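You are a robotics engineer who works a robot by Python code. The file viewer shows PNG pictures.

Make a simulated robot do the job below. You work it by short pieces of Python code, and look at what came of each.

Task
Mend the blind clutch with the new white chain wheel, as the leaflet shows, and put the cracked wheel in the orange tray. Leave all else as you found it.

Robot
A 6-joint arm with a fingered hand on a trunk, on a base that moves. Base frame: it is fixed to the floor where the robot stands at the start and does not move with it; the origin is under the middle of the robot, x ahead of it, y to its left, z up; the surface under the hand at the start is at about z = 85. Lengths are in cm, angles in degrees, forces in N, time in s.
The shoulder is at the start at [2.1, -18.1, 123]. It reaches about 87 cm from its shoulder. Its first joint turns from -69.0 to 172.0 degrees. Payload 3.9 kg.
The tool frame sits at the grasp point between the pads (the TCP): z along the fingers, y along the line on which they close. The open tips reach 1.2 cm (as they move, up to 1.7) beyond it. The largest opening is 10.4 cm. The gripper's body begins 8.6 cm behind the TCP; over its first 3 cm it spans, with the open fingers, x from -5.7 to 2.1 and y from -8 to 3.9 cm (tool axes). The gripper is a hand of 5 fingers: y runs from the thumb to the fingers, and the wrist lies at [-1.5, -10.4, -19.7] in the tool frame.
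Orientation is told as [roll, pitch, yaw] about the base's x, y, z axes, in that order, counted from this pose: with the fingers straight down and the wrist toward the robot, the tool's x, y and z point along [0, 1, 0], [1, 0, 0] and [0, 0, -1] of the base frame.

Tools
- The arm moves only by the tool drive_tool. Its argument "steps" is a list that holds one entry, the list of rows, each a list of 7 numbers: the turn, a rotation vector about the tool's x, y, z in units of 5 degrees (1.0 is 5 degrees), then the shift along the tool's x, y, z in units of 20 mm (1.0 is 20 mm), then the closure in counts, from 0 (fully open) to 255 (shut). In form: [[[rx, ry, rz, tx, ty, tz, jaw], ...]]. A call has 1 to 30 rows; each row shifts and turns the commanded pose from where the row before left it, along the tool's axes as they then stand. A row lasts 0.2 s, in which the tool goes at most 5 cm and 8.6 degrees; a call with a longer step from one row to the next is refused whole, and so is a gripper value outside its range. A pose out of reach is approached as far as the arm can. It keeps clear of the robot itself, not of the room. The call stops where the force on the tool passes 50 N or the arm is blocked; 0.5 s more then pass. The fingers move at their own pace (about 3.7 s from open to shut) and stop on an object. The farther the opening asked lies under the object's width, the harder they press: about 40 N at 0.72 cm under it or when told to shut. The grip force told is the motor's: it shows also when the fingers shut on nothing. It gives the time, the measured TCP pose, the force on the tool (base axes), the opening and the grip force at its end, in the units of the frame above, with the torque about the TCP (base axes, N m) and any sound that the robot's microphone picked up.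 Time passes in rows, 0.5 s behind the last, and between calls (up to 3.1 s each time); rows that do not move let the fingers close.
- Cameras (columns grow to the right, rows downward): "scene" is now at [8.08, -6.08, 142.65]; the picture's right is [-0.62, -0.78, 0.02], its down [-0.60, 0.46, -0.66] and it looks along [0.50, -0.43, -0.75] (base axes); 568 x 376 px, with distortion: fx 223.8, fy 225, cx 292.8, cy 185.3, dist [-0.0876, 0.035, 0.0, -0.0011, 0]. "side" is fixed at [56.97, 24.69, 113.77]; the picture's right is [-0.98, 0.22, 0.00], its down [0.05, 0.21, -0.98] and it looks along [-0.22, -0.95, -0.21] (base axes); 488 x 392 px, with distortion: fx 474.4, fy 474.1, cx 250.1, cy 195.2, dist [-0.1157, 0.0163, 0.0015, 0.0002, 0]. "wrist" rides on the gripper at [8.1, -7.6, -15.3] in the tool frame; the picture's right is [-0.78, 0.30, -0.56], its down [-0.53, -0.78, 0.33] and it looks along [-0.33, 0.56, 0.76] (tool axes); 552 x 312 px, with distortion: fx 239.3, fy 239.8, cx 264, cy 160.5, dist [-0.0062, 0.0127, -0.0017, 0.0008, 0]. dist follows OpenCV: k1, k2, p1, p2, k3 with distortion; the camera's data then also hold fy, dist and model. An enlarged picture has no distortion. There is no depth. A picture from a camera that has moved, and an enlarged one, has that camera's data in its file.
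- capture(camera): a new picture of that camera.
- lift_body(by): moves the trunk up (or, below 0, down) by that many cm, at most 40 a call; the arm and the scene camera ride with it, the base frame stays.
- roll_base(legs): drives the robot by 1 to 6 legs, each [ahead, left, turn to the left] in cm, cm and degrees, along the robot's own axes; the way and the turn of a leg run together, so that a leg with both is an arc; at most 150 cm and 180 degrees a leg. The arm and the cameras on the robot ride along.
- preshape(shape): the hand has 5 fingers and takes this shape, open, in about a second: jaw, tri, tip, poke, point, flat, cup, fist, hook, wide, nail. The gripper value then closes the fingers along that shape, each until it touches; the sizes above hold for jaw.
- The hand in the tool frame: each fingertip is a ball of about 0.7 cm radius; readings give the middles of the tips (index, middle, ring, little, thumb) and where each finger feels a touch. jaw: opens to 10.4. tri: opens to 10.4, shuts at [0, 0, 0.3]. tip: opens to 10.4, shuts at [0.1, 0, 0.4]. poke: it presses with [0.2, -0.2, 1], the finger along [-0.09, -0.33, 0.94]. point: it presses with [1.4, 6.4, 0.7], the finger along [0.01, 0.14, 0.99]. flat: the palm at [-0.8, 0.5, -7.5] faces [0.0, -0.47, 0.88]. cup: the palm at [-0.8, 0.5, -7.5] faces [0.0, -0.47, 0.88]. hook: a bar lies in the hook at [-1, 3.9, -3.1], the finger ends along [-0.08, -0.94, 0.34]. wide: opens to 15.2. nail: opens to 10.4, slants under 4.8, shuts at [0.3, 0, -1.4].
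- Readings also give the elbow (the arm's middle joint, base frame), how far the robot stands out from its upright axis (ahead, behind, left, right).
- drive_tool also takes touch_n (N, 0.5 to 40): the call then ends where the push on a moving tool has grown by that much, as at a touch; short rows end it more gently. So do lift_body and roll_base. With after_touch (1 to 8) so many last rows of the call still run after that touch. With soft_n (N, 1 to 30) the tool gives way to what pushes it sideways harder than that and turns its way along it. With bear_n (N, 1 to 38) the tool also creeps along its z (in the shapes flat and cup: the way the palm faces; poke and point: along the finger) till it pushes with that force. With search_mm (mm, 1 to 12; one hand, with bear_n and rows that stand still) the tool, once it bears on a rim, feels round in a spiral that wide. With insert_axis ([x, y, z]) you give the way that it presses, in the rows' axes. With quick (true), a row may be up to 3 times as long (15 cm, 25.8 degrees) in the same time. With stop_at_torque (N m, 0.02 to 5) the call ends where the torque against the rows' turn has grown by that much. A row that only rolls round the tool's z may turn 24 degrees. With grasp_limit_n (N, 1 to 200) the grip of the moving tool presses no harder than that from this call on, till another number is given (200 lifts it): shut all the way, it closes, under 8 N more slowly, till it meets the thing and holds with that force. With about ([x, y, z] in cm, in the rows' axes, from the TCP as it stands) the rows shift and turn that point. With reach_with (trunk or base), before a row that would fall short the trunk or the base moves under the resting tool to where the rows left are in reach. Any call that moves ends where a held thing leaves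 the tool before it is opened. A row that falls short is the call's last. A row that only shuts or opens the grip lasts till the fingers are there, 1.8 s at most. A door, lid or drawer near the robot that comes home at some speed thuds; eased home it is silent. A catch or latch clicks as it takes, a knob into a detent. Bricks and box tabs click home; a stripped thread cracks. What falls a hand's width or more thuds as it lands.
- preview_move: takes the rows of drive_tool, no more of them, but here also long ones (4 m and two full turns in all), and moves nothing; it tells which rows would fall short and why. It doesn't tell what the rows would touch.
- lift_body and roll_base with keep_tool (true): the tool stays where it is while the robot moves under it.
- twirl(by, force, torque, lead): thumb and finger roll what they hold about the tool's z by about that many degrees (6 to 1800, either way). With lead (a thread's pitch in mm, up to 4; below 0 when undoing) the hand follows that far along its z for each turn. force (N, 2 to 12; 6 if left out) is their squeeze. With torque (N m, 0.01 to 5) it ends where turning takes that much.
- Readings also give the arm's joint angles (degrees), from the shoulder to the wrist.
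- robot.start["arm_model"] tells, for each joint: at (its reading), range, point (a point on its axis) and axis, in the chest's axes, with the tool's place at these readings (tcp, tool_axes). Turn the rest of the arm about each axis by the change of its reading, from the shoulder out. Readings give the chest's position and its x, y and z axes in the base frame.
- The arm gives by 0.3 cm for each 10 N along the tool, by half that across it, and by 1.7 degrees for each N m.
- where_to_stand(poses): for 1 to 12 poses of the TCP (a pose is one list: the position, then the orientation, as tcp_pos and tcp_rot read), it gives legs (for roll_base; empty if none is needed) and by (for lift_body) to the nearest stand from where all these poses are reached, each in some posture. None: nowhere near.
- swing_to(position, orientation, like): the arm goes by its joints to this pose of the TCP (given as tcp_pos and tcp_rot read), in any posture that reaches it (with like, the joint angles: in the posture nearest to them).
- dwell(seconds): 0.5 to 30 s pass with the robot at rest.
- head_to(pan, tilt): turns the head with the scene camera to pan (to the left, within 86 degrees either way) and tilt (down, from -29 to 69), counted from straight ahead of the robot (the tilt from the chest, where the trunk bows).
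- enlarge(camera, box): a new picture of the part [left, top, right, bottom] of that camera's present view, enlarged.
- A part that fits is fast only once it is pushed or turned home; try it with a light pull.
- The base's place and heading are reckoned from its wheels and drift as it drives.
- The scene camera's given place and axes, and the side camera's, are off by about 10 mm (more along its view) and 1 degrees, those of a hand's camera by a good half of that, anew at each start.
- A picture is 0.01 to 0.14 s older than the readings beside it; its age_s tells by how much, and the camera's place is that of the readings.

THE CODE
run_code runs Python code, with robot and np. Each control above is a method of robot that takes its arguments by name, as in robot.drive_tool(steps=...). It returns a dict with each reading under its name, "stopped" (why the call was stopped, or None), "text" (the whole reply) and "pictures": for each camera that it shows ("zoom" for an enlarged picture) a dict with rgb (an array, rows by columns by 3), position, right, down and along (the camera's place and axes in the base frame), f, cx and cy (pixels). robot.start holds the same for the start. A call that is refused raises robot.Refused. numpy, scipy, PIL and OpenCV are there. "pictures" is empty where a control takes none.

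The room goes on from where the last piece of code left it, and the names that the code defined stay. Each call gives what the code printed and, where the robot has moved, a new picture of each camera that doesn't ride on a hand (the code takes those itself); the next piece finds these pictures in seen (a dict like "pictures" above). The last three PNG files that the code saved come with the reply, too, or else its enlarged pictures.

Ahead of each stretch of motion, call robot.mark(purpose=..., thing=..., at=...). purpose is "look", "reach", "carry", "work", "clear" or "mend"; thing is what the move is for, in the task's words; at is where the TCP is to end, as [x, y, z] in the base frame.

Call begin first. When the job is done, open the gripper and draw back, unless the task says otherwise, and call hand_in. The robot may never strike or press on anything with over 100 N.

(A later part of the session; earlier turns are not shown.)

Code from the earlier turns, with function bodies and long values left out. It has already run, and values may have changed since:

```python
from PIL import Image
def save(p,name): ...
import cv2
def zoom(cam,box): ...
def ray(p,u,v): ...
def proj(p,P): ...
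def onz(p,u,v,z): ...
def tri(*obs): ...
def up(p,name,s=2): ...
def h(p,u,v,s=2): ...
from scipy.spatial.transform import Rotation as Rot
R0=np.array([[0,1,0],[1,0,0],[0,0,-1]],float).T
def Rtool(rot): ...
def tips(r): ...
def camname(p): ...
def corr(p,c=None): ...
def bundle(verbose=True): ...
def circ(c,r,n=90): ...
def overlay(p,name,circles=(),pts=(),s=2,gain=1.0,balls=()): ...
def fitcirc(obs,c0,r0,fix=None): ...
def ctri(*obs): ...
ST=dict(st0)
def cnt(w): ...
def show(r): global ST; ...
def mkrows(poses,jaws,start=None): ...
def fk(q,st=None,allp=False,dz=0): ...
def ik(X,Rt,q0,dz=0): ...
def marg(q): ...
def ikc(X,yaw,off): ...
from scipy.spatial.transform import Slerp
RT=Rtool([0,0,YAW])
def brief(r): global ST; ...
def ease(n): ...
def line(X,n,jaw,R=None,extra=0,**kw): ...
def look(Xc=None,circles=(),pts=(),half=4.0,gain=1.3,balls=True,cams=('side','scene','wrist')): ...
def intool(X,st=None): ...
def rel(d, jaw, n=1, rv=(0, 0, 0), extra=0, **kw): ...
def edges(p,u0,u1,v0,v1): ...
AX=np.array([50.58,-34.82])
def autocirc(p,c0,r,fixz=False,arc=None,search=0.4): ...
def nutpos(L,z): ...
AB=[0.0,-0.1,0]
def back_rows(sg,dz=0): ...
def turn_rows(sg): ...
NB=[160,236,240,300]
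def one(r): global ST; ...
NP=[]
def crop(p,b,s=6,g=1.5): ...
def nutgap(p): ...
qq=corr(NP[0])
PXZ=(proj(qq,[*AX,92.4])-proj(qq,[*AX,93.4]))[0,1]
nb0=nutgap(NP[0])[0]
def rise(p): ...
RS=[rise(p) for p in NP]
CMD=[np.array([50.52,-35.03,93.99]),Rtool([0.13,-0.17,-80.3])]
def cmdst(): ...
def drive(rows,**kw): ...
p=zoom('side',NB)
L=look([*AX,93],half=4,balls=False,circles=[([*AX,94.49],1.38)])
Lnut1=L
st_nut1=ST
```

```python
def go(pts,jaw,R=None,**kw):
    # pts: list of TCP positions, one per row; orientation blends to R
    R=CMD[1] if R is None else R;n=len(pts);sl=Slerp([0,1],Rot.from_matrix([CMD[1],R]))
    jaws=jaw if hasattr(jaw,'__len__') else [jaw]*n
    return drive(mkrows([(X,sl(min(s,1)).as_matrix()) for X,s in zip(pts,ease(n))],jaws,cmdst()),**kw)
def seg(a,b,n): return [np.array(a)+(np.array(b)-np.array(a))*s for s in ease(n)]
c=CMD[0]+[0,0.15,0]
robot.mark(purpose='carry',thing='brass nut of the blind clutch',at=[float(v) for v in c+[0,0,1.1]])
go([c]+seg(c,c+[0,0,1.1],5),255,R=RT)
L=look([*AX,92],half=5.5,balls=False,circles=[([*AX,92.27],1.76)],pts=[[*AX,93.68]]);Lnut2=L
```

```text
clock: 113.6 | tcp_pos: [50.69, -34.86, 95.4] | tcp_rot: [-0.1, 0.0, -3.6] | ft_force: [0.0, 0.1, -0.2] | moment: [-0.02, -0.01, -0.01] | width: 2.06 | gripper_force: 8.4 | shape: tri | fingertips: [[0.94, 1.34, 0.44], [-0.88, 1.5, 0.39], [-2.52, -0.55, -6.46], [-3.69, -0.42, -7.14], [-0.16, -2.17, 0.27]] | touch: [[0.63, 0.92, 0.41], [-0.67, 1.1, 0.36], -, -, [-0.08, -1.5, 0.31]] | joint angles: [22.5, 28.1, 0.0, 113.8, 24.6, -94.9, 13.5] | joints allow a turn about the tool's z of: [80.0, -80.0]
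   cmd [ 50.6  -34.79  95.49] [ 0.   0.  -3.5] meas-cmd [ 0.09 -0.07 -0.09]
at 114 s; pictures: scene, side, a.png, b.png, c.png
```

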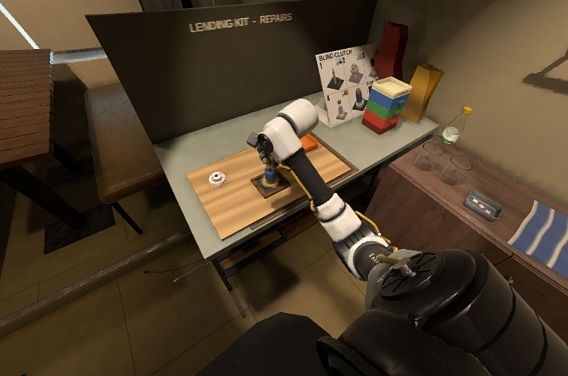

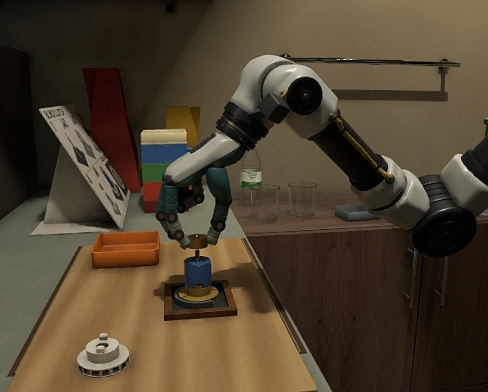

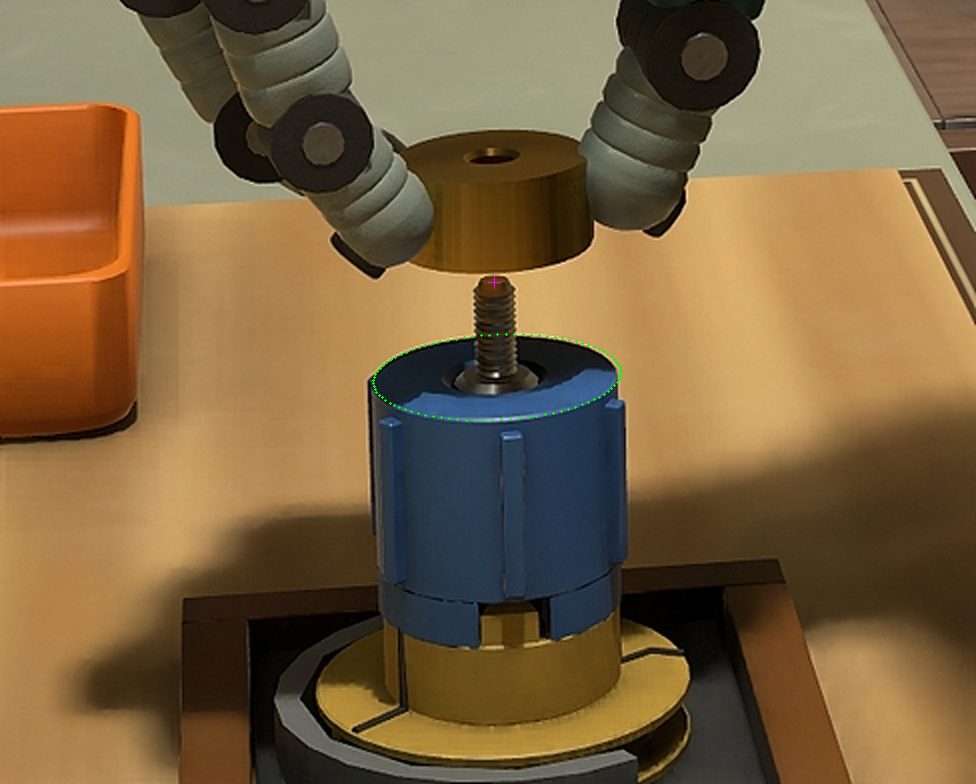

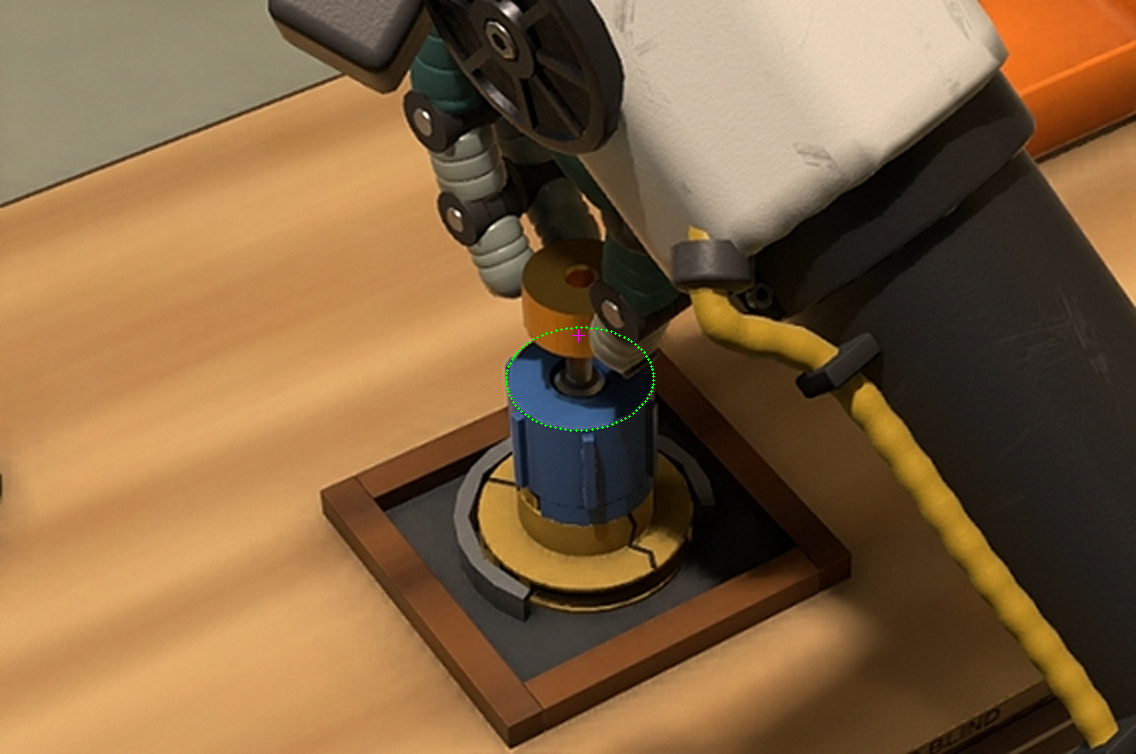

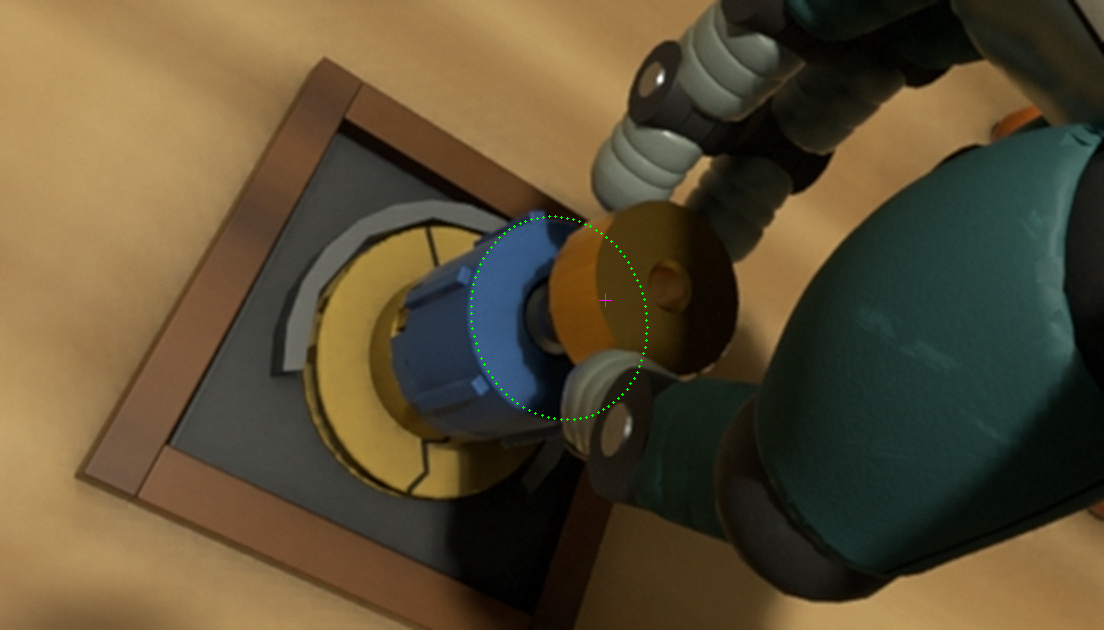

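```python
from scipy.interpolate import splprep,splev
def curve(ctrl,n):
    # quadratic B-spline through the end points, eased along its length
    C=np.array(ctrl,float);k=min(2,len(C)-1);t=np.r_[np.zeros(k),np.linspace(0,1,len(C)-k+1),np.ones(k)]
    D=np.array(splev(np.linspace(0,1,400),(t,list(C.T),k))).T;s=np.r_[0,np.cumsum(np.linalg.norm(np.diff(D,axis=0),axis=1))]
    u=np.arange(1,n+1)/n;e=0.25*u+0.75*(3*u**2-2*u**3)
    return [np.array([np.interp(x*s[-1],s,D[:,i]) for i in range(3)]) for x in e]
NUTP=np.array([61.0,-31.8]);DRP=np.array([61.0,-41.0]);c=CMD[0].copy()
robot.mark(purpose='carry',thing='brass nut of the blind clutch',at=[*NUTP,87.6])
go(curve([c,c+[2,0.5,0.8],[*NUTP,96],[*NUTP,88.2]],11),255)
go(seg(CMD[0],[*NUTP,87.55],4),255,touch_n=2)
L=look([*NUTP,87.5],half=3.5,balls=False,circles=[([*NUTP,86.27],1.4),([*NUTP,87.57],1.38)])
```

```text
clock: 116.3 | tcp_pos: [60.95, -31.87, 88.15] | tcp_rot: [-0.1, 0.0, -3.6] | ft_force: [0.6, -0.2, -0.7] | moment: [-0.03, -0.01, 0.02] | width: 2.18 | gripper_force: 8.0 | shape: tri | fingertips: [[0.94, 1.34, 0.44], [-0.88, 1.5, 0.39], [-2.55, -0.41, -6.56], [-3.69, -0.42, -7.14], [-0.05, -2.08, 0.22]] | touch: [[0.62, 0.94, 0.39], [-0.67, 1.08, 0.38], -, -, [-0.08, -1.54, 0.14]] | joint angles: [35.0, 11.7, 0.0, 83.4, 9.6, -79.1, 1.7] | joints allow a turn about the tool's z of: [110.0, -80.0]
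   cmd [ 61.  -31.8  88.2] [ 0.   0.  -3.5] meas-cmd [-0.05 -0.07 -0.05]
clock: 117.5 | tcp_pos: [61.03, -31.71, 87.43] | tcp_rot: [-0.1, 0.0, -3.6] | ft_force: [-0.1, 0.5, -0.8] | moment: [0.0, 0.0, -0.02] | width: 2.18 | gripper_force: 7.9 | shape: tri | fingertips: [[0.92, 1.21, 0.35], [-0.88, 1.39, 0.29], [-2.55, -0.41, -6.56], [-3.69, -0.42, -7.14], [-0.13, -2.2, 0.38]] | touch: [[0.64, 0.9, 0.4], [-0.69, 1.07, 0.28], -, -, [-0.1, -1.63, 0.32]] | joint angles: [34.6, 11.5, 0.0, 82.7, 9.4, -78.0, 1.7] | joints allow a turn about the tool's z of: [110.0, -70.0]
   cmd [ 61.   -31.8   87.55] [-0.   0.  -3.5] meas-cmd [ 0.03  0.09 -0.12]
at 118 s; pictures: scene, side, a.png, b.png, c.png
```

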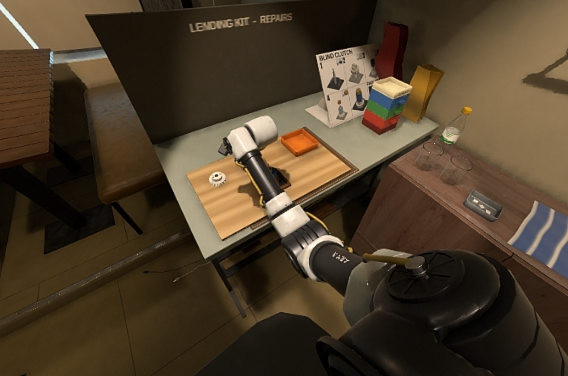

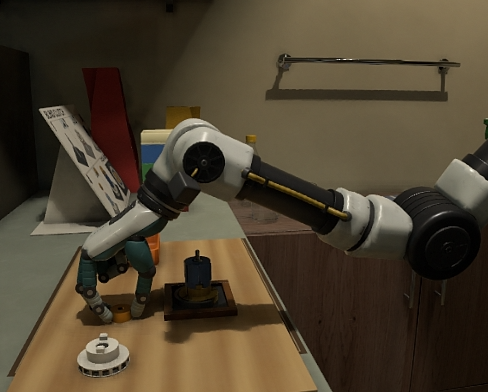

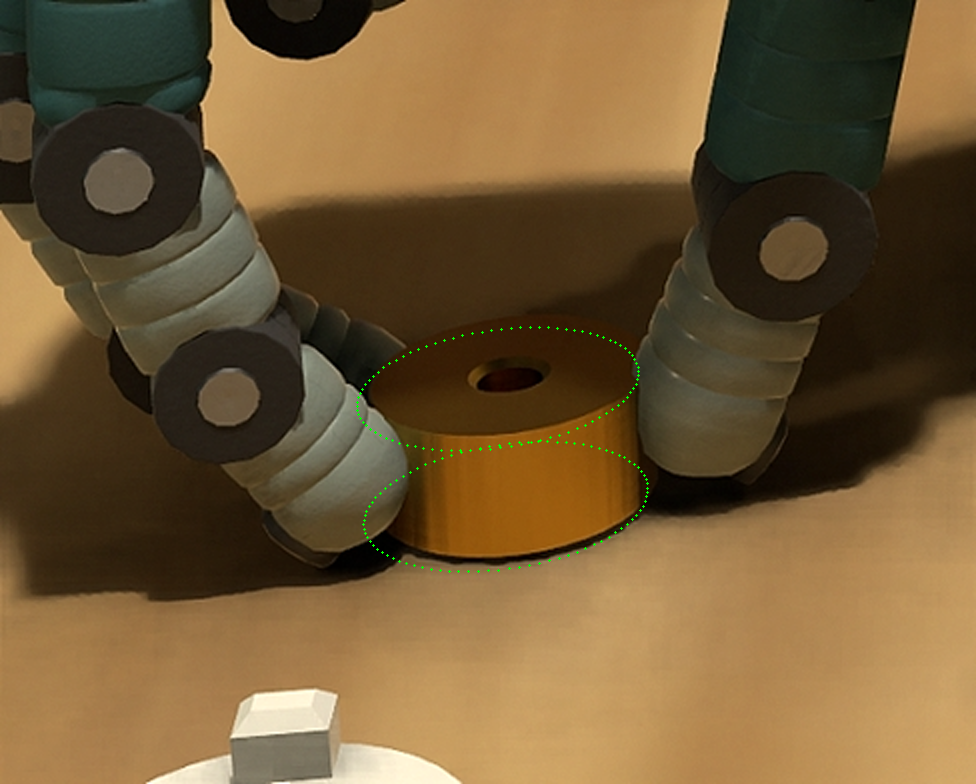

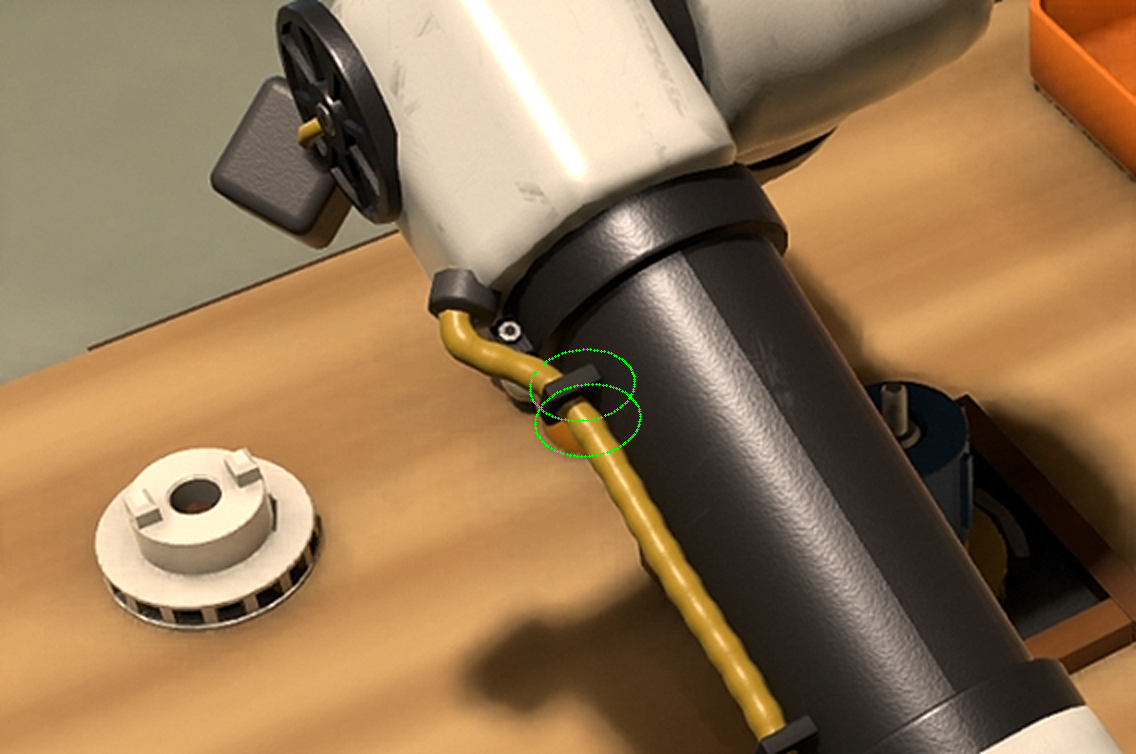

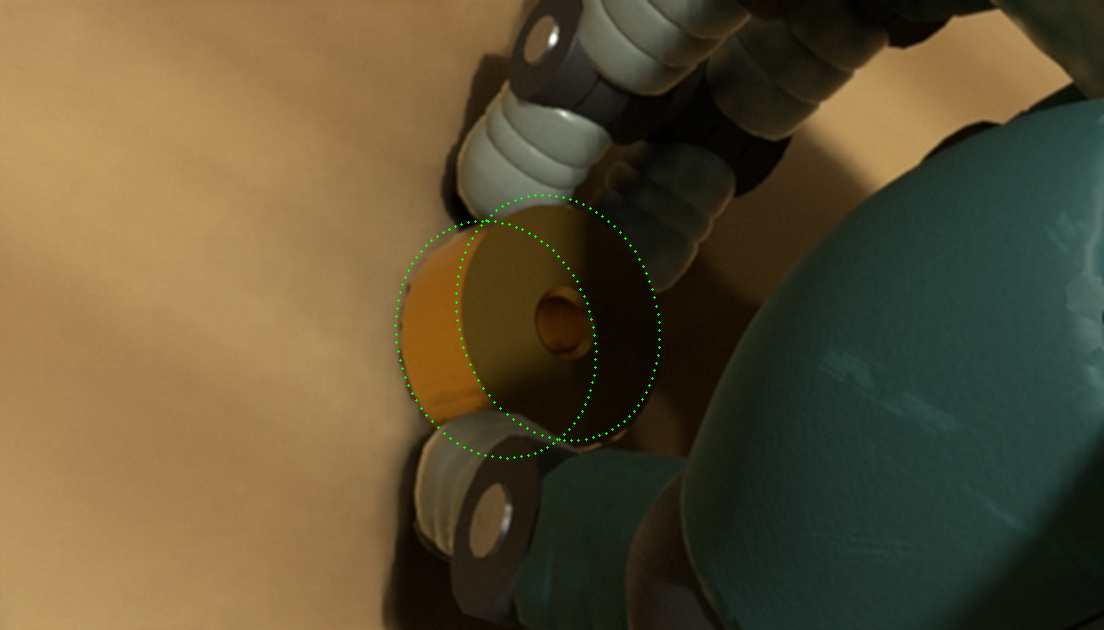

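```python
CMD_nutpark=CMD[0].copy()
robot.mark(purpose='clear',thing='brass nut of the blind clutch',at=[*NUTP,87.6])
go([CMD[0]],cnt(3.6))
G=np.array([50.63,-34.77]);c=CMD[0].copy();RD=Rtool([0,0,-0.5])
robot.mark(purpose='reach',thing='blue drum of the blind clutch',at=[*G,91.7])
pts=curve([c,[*NUTP,97.5],[*G,97.5],[*G,94.5],[*G,91.7]],15)
go(pts,[cnt(3.6)]*2+[cnt(5.0)]*13,R=RD)
L=look([*AX,91.5],half=4.5,balls=False,circles=[([*AX,92.27],1.76)],pts=[[*AX,93.68]])
```

```text
clock: 118.8 | tcp_pos: [61.05, -31.75, 87.45] | tcp_rot: [-0.1, -0.1, -3.6] | ft_force: [0.7, 0.0, 0.1] | mean force: [0.08, -0.21, -0.14] | moment: [0.02, -0.01, 0.01] | width: 3.71 | gripper_force: 0.1 | shape: tri | fingertips: [[0.88, 2.54, 0.47], [-0.75, 2.53, 0.42], [-2.51, -0.67, -5.72], [-3.66, -0.79, -6.25], [-0.01, -2.52, 0.33]] | joint angles: [34.6, 11.6, 0.0, 82.6, 9.5, -78.0, 1.6] | joints allow a turn about the tool's z of: [110.0, -70.0]
   cmd [ 61.   -31.8   87.55] [ 0.   0.  -3.5] meas-cmd [ 0.05  0.05 -0.1 ]
clock: 122.3 | tcp_pos: [50.67, -34.79, 91.56] | tcp_rot: [0.1, 0.1, -0.7] | ft_force: [-0.3, -0.2, 0.8] | moment: [0.0, 0.01, -0.01] | width: 4.91 | gripper_force: 0.0 | shape: tri | fingertips: [[0.91, 3.16, 0.41], [-0.85, 3.21, 0.39], [-2.53, -0.7, -5.49], [-3.73, -0.82, -6.17], [-0.01, -3.29, 0.25]] | joint angles: [18.7, 27.7, 0.0, 111.1, 25.3, -88.4, 10.1] | joints allow a turn about the tool's z of: [100.0, -80.0]
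   cmd [ 50.63 -34.77  91.7 ] [-0.  -0.  -0.5] meas-cmd [ 0.04 -0.02 -0.14]
at 122 s; pictures: scene, side, a.png, b.png, c.png
```

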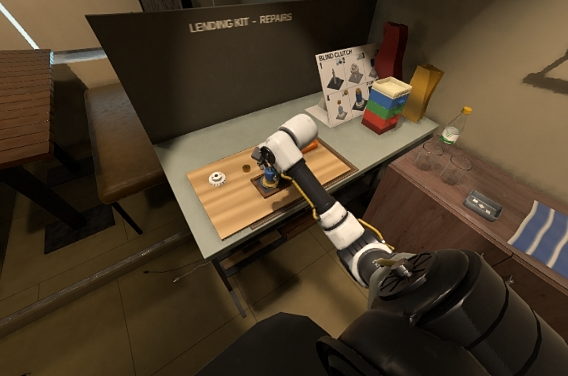

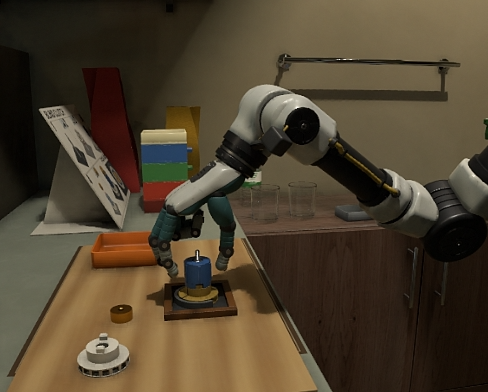

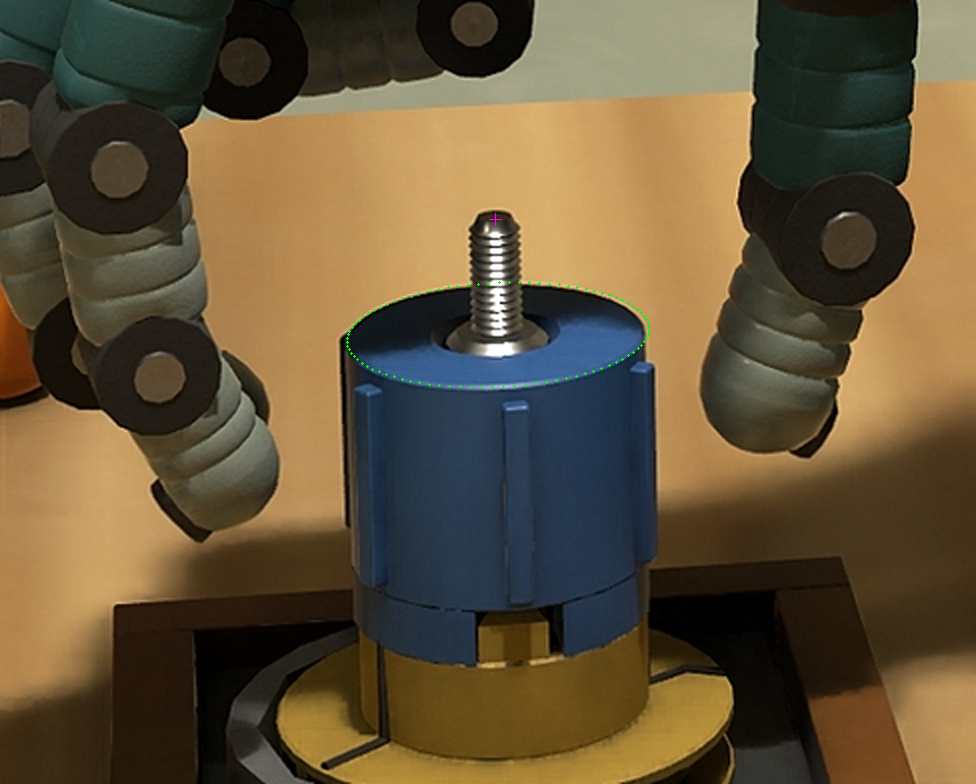

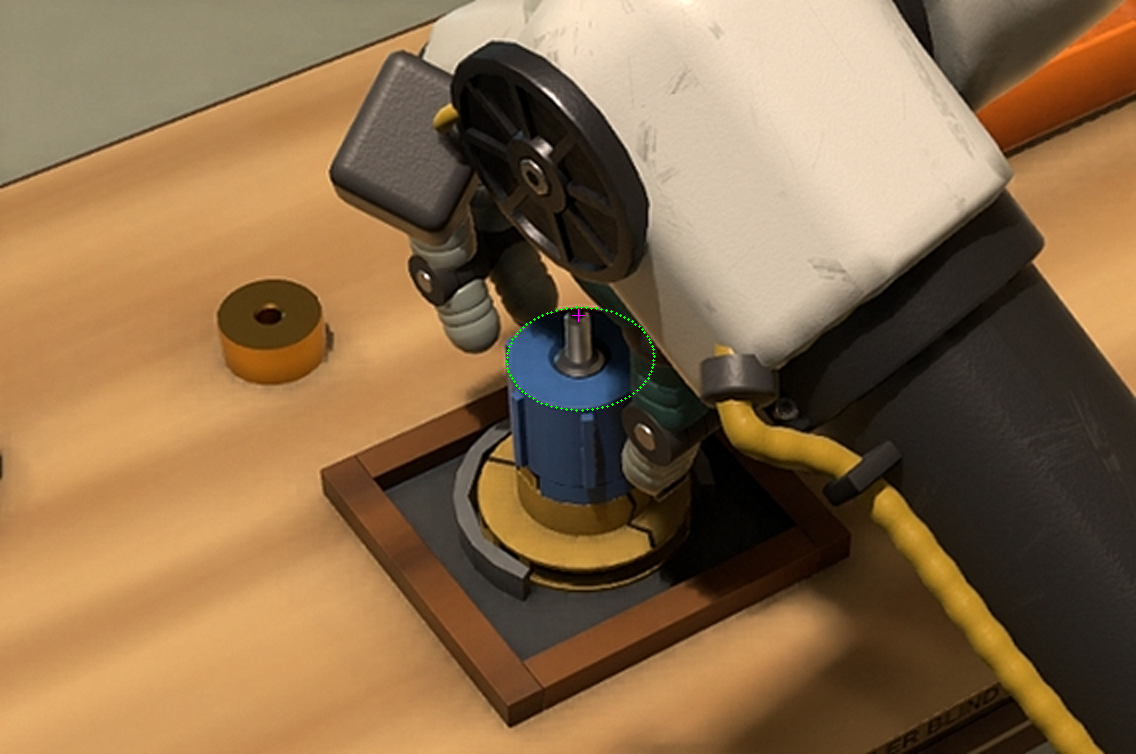

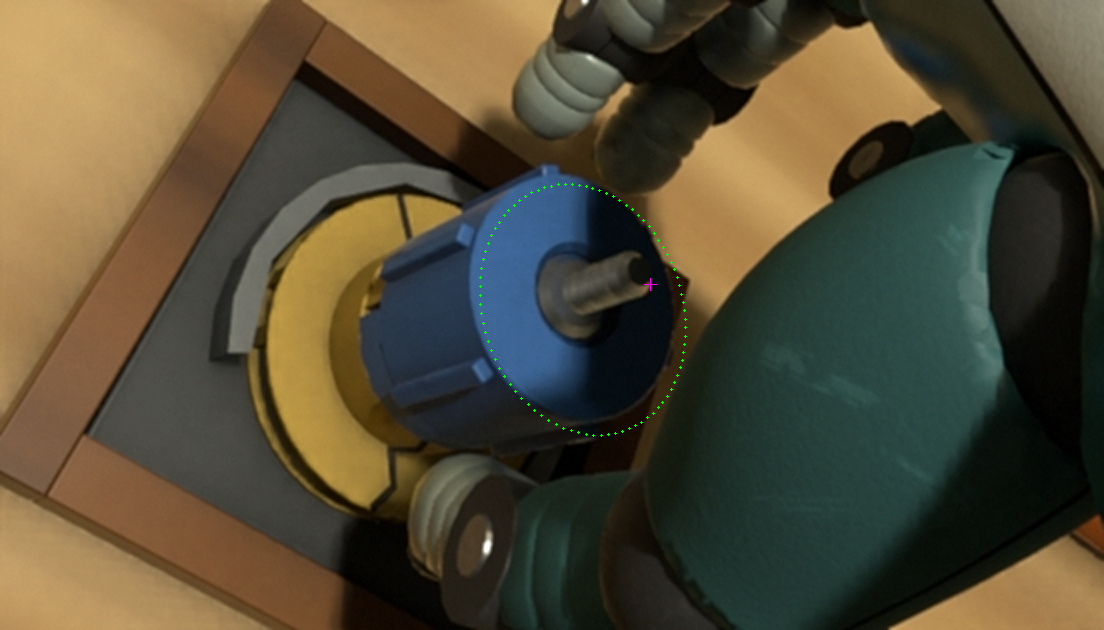

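```python
def toolpt(p,st,u,v,zt):
    o,d=ray(corr(p),*h(p,u,v)[1:]);R=Rtool(st['tcp_rot']);o=R.T@(o-st['tcp_pos']);d=R.T@d;return o+d*(zt-o[2])/d[2],o
print('nut held',toolpt(Lnut1[2],st_nut1,624,297,0.0))
print('drum',toolpt(L[2],ST,573,294,-0.57),toolpt(L[2],ST,640,270,-2.0))
print('thumb pin',ctri(h(L[0],848,239),h(L[1],645,436)),ctri(h(L[0],848,239),h(L[2],476,543)))
print('index pin',ctri(h(L[0],160,376),h(L[1],424,281)),ctri(h(L[0],160,376),h(L[2],577,4)))
print('stud',ctri(h(L[0],494,216),h(L[1],577,314)),ctri(h(L[0],494,216),h(L[2],640,270)))
print('nut2 thumb pin',ctri(h(Lnut2[0],704,56),h(Lnut2[1],613,314)),ctri(h(Lnut2[0],704,56),h(Lnut2[2],616,430)))
Ld0=L;st_d0=ST
```

```text
nut held (array([-0.05, -0.02, -0.  ]), array([  7.99,  -7.78, -14.97]))
drum (array([ 0.17,  0.01, -0.57]), array([  8.03,  -7.72, -14.91])) (array([ 0.1 ,  0.08, -2.  ]), array([  8.03,  -7.72, -14.91]))
thumb pin (array([ 46.59, -33.84,  93.44]), [0.011425827662837963, 0.011425827662816359]) (array([ 46.63, -33.62,  93.51]), [0.00793360448580484, 0.007933604485793009])
index pin (array([ 54.59, -33.06,  92.75]), [0.007109160605837532, 0.007109160605825924]) (array([ 54.57, -32.89,  92.77]), [0.034855131346208185, 0.034855131346183774])
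stud (array([ 50.59, -34.79,  93.72]), [0.004917799707342967, 0.004917799707344504]) (array([ 50.62, -34.55,  93.8 ]), [0.007734481877309163, 0.0077344818773053565])
nut2 thumb pin (array([ 47.67, -33.83,  97.1 ]), [0.0021078702343450104, 0.002107870234352658]) (array([ 47.63, -33.79,  97.09]), [0.0470252554009631, 0.047025255400968136])
at 122 s; pictures: none, as the robot has not moved
```

```python
G=np.array([50.63,-34.72])
go([[*G,91.7]],cnt(4.3))
go([CMD[0]],255,grasp_limit_n=7)
robot.mark(purpose='carry',thing='blue drum of the blind clutch',at=[*DRP,89.1])
go(seg(CMD[0],[*G,92.9],4),255)
L=look([*AX,91],half=5.5,balls=False,circles=[([*AX,93.47],1.76),([*AX,87.62],2.7)],pts=[[*AX,93.7]])
```

```text
clock: 123.3 | tcp_pos: [50.7, -34.82, 91.64] | tcp_rot: [0.1, 0.1, -0.7] | ft_force: [1.1, -0.1, 0.1] | moment: [0.0, 0.02, -0.04] | width: 4.35 | gripper_force: 0.1 | shape: tri | fingertips: [[0.93, 2.9, 0.43], [-0.75, 2.94, 0.39], [-2.53, -0.7, -5.49], [-3.63, -0.82, -6.18], [-0.05, -2.86, 0.33]] | joint angles: [18.7, 27.6, 0.0, 111.2, 25.1, -88.5, 10.1] | joints allow a turn about the tool's z of: [100.0, -80.0]
   cmd [ 50.63 -34.72  91.7 ] [-0.  -0.  -0.5] meas-cmd [ 0.07 -0.1  -0.06]
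clock: 124.6 | tcp_pos: [50.67, -34.78, 91.65] | tcp_rot: [0.2, 0.1, -0.7] | ft_force: [0.2, 0.1, 0.9] | mean force: [-0.13, 0.38, -0.01] | moment: [0.01, -0.02, 0.02] | width: 2.95 | gripper_force: 6.5 | shape: tri | fingertips: [[0.88, 2.04, 0.45], [-0.87, 2.16, 0.39], [-2.52, -0.71, -6.01], [-3.64, -0.88, -6.48], [0.1, -2.4, 0.31]] | touch: [[0.63, 1.61, 0.45], [-1.12, 1.54, 0.43], -, -, [-0.14, -1.83, 0.25]] | joint angles: [18.7, 27.6, 0.0, 111.3, 25.2, -88.5, 10.2] | joints allow a turn about the tool's z of: [100.0, -80.0]
   cmd [ 50.63 -34.72  91.7 ] [-0.  -0.  -0.5] meas-cmd [ 0.04 -0.06 -0.05]
clock: 125.7 | tcp_pos: [50.64, -34.75, 92.77] | tcp_rot: [0.2, 0.1, -0.7] | ft_force: [0.6, 1.6, -0.3] | moment: [0.0, -0.01, -0.04] | width: 2.91 | gripper_force: 4.7 | shape: tri | fingertips: [[0.88, 2.04, 0.45], [-0.87, 2.16, 0.39], [-2.53, -0.56, -6.27], [-3.6, -0.7, -6.89], [0.1, -2.4, 0.31]] | touch: [[0.6, 1.58, 0.4], [-1.11, 1.63, 0.41], -, -, [-0.08, -1.83, 0.29]] | joint angles: [19.7, 28.3, 0.0, 112.1, 26.0, -90.2, 10.8] | joints allow a turn about the tool's z of: [90.0, -80.0]
   cmd [ 50.63 -34.72  92.9 ] [-0.  -0.  -0.5] meas-cmd [ 0.01 -0.03 -0.13]
at 126 s; pictures: scene, side, a.png, b.png, c.png
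```

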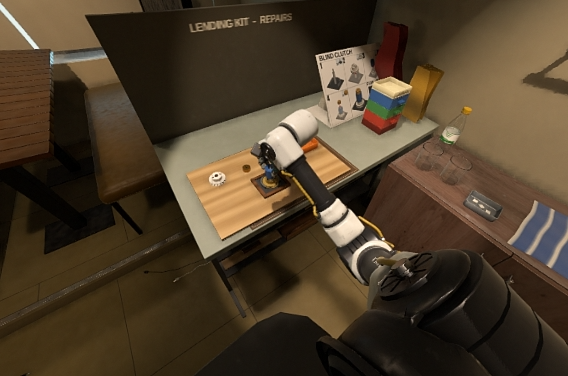

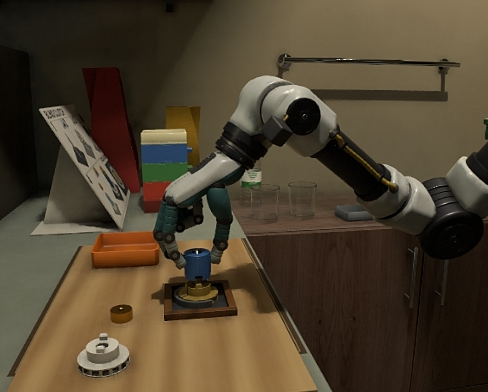

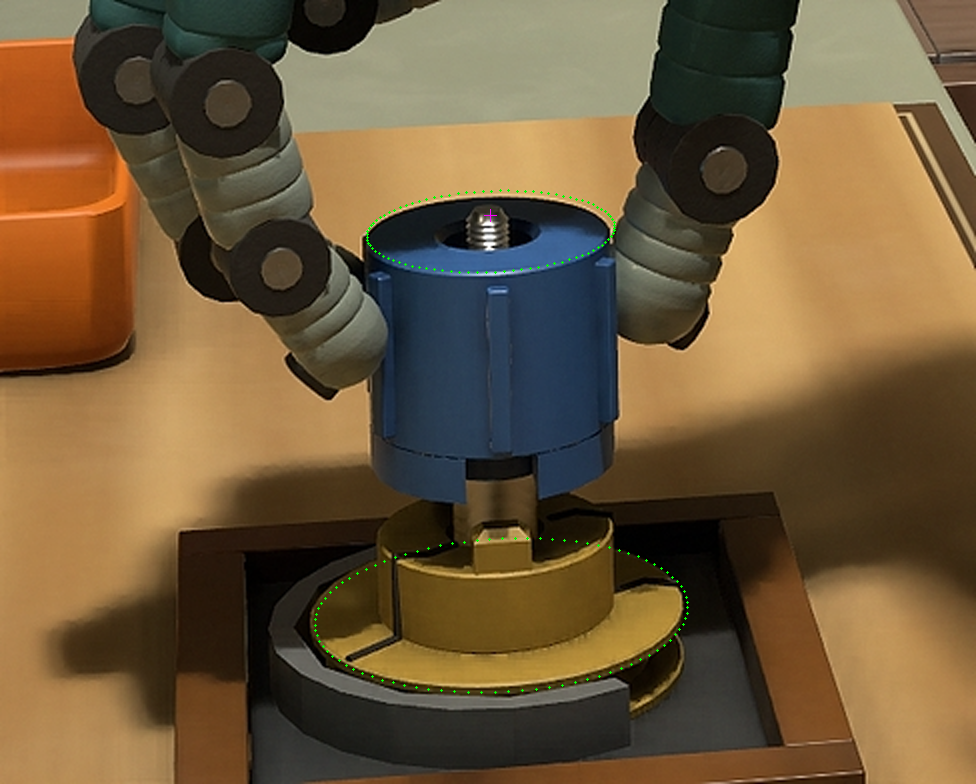

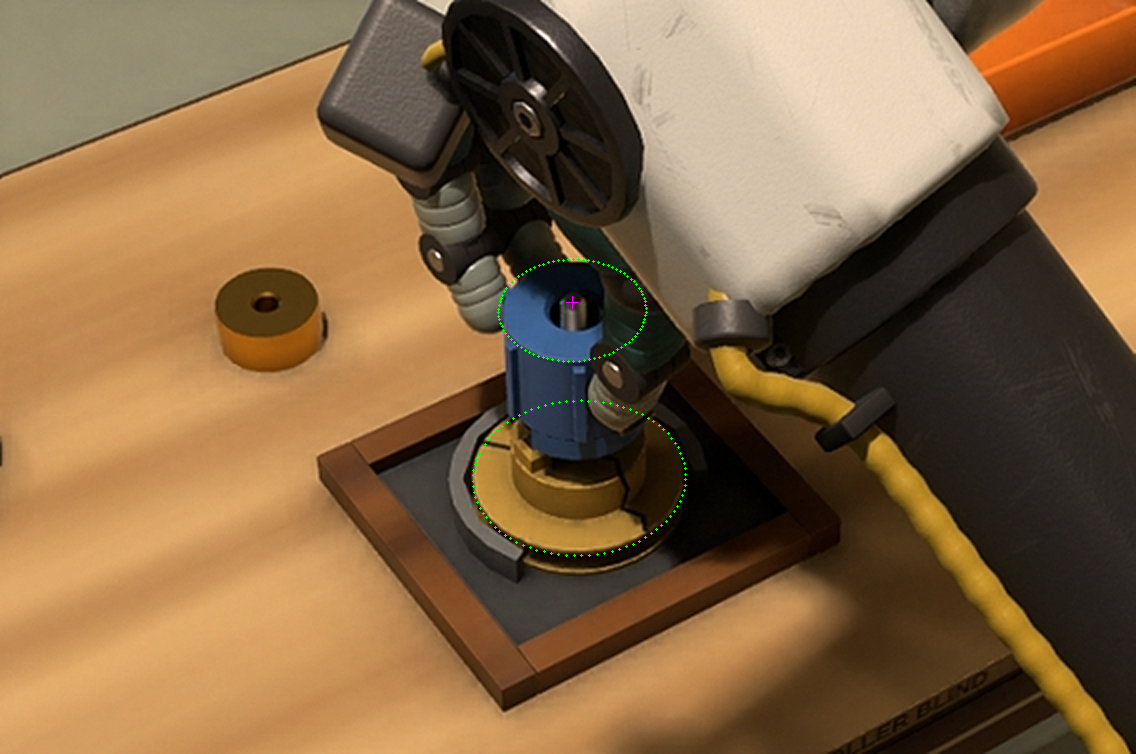

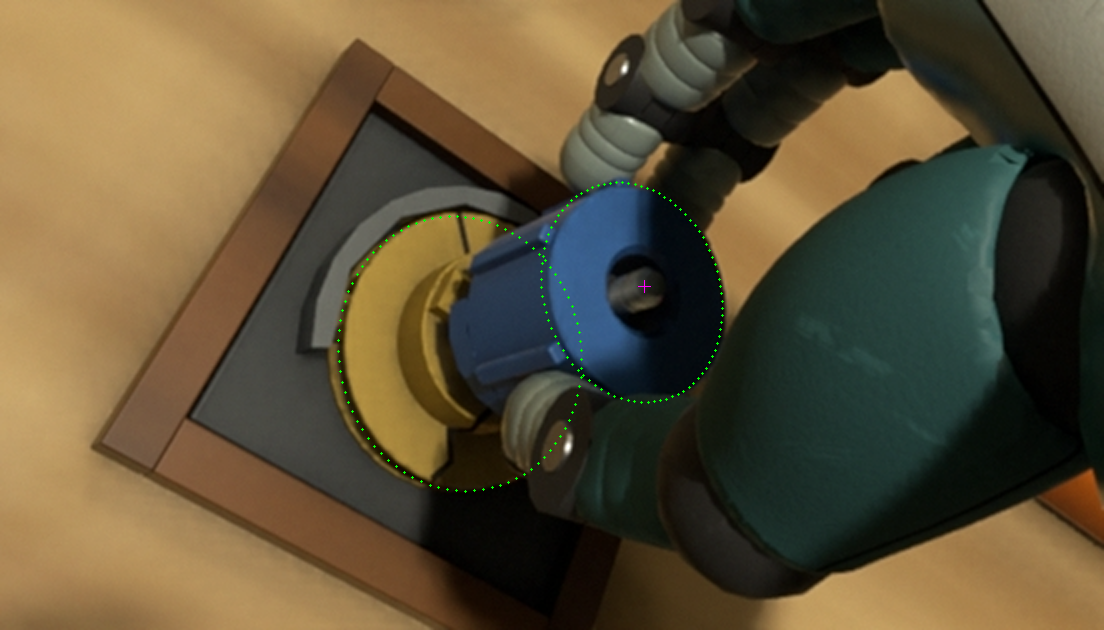

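```python
G=np.array([50.62,-34.65])
go([[*G,93.1]]+seg([*G,93.1],[*G,97.3],7),255,grasp_limit_n=8)
L=look([*AX,92.5],half=6.5,balls=False,circles=[([*AX,97.8],1.76),([*AX,94.38],1.72),([*AX,87.62],2.7)],pts=[[*AX,93.7]]);Ld1=L
```

```text
clock: 127.7 | tcp_pos: [50.51, -34.67, 97.23] | tcp_rot: [0.1, 0.1, -0.7] | ft_force: [-0.3, -1.0, 0.1] | moment: [0.0, 0.01, 0.01] | width: 3.11 | gripper_force: 4.6 | shape: tri | fingertips: [[0.88, 2.04, 0.45], [-0.9, 2.15, 0.3], [-2.53, -0.44, -6.52], [-3.7, -0.54, -7.02], [-0.03, -2.41, 0.14]] | touch: [[0.64, 1.67, 0.42], [-1.07, 1.56, 0.38], -, -, [-0.21, -1.78, 0.32]] | joint angles: [24.6, 29.8, 0.0, 114.7, 28.5, -96.9, 12.5] | joints allow a turn about the tool's z of: [80.0, -80.0]
   cmd [ 50.62 -34.65  97.3 ] [-0.  -0.  -0.5] meas-cmd [-0.11 -0.02 -0.07]
at 128 s; pictures: scene, side, a.png, b.png, c.png
```

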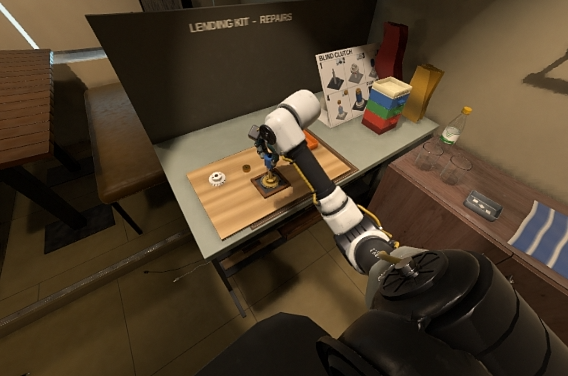

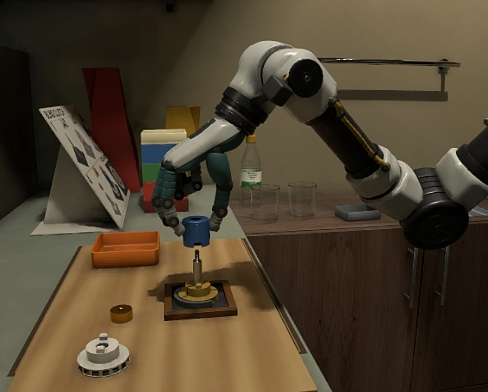

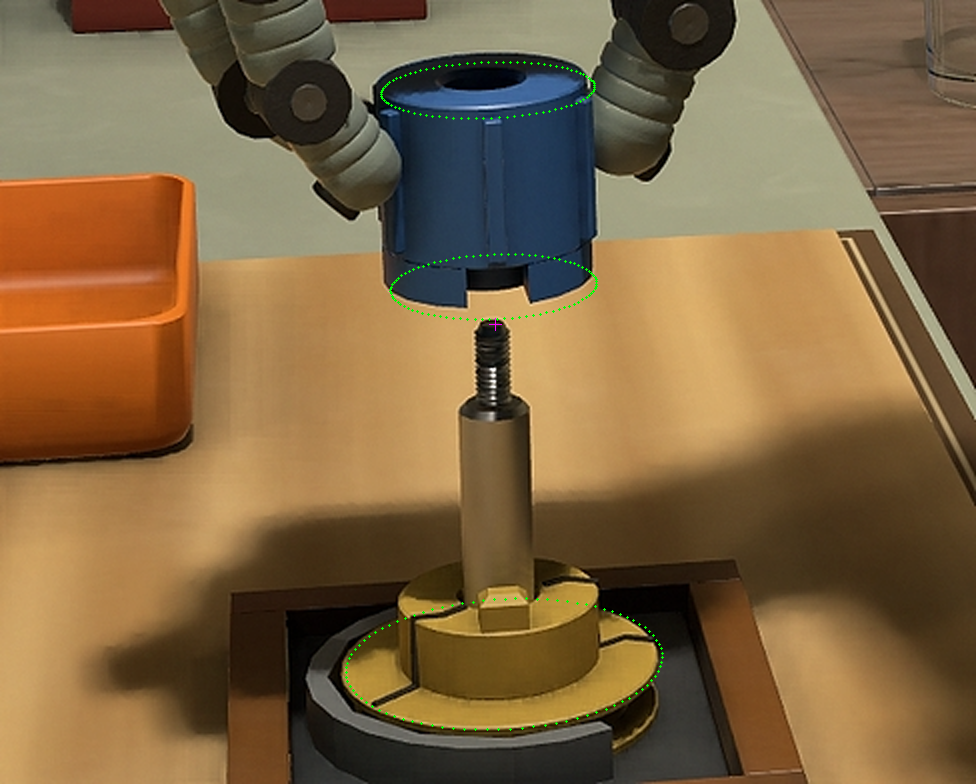

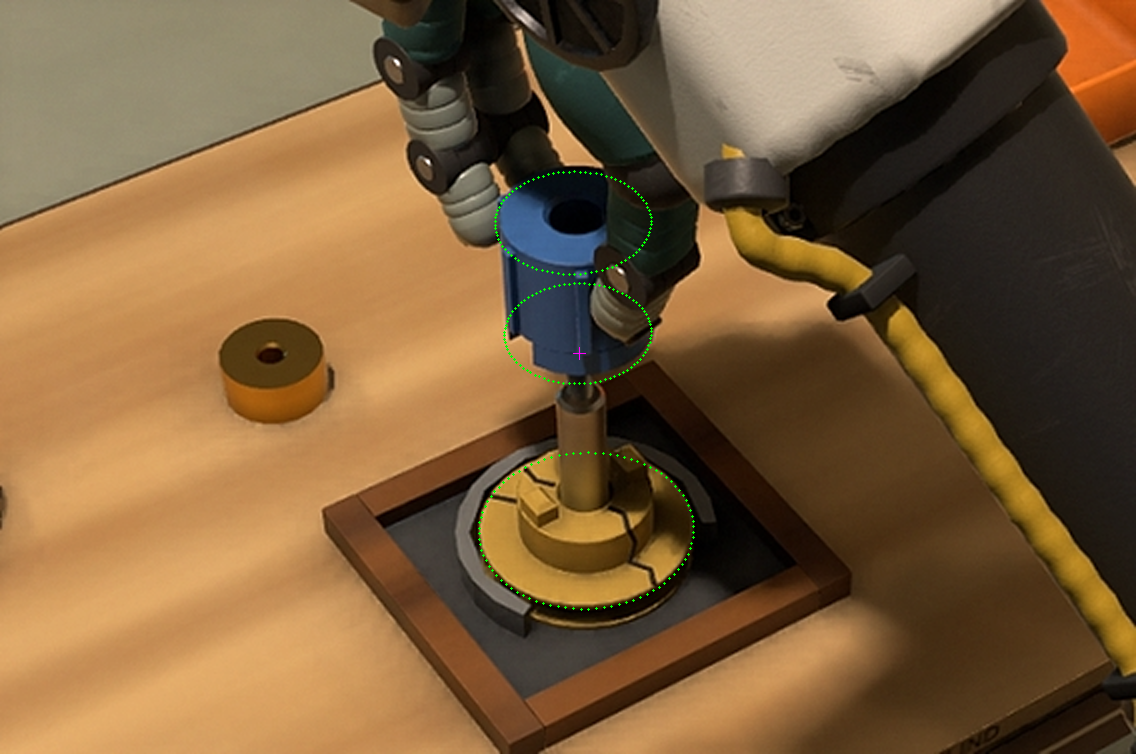

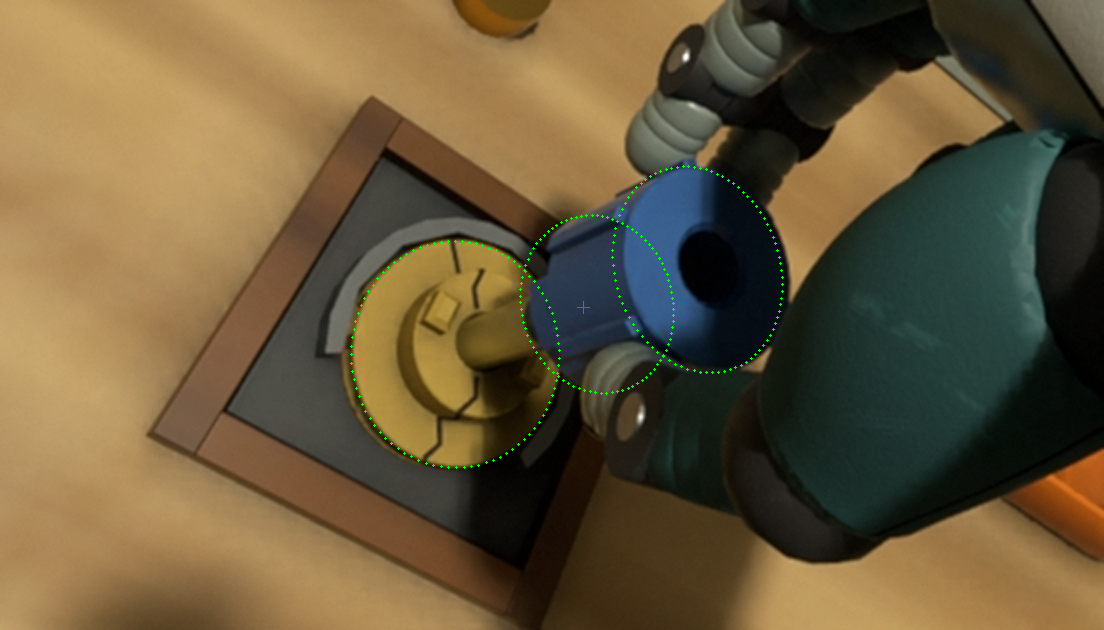

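```python
c=CMD[0].copy()
go(curve([c,c+[2,-1,0.6],[*DRP,97.8],[*DRP,89.7]],11),255)
go(seg(CMD[0],[*DRP,89.03],4),255,touch_n=2)
L=look([*DRP,88.2],half=4,balls=False,circles=[([*DRP,86.27],1.72),([*DRP,89.7],1.76)])
```

```text
clock: 130.2 | tcp_pos: [61.22, -41.07, 89.41] | tcp_rot: [0.2, 0.1, -0.7] | ft_force: [0.9, 0.2, -1.2] | moment: [-0.01, 0.0, 0.02] | width: 2.82 | gripper_force: 7.5 | shape: tri | fingertips: [[0.88, 2.04, 0.45], [-0.74, 2.1, 0.46], [-2.45, -0.37, -6.54], [-3.64, -0.6, -7.04], [0.19, -2.26, 0.34]] | touch: [[0.6, 1.65, 0.38], [-0.79, 1.62, 0.36], -, -, [-0.13, -1.86, 0.31]] | joint angles: [38.7, 24.2, 0.0, 76.1, 24.4, -76.6, -5.2] | joints allow a turn about the tool's z of: [100.0, -50.0]
   cmd [ 61.  -41.   89.7] [-0.   0.  -0.5] meas-cmd [ 0.22 -0.07 -0.29]
clock: 131.4 | tcp_pos: [60.88, -40.96, 88.95] | tcp_rot: [0.1, 0.1, -0.7] | ft_force: [0.4, -0.2, 0.6] | moment: [0.04, -0.03, 0.02] | width: 2.97 | gripper_force: 8.1 | shape: tri | fingertips: [[0.92, 2.0, 0.36], [-0.95, 2.02, 0.36], [-2.45, -0.37, -6.54], [-3.64, -0.6, -7.04], [-0.06, -2.32, 0.3]] | touch: [[0.59, 1.61, 0.43], [-1.01, 1.56, 0.32], -, -, [-0.28, -1.84, 0.3]] | joint angles: [38.2, 24.1, 0.0, 75.6, 24.4, -75.7, -5.4] | joints allow a turn about the tool's z of: [100.0, -50.0]
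   cmd [ 61.   -41.    89.03] [-0.  -0.  -0.5] meas-cmd [-0.12  0.04 -0.08]
at 131 s; pictures: scene, side, a.png, b.png, c.png
```

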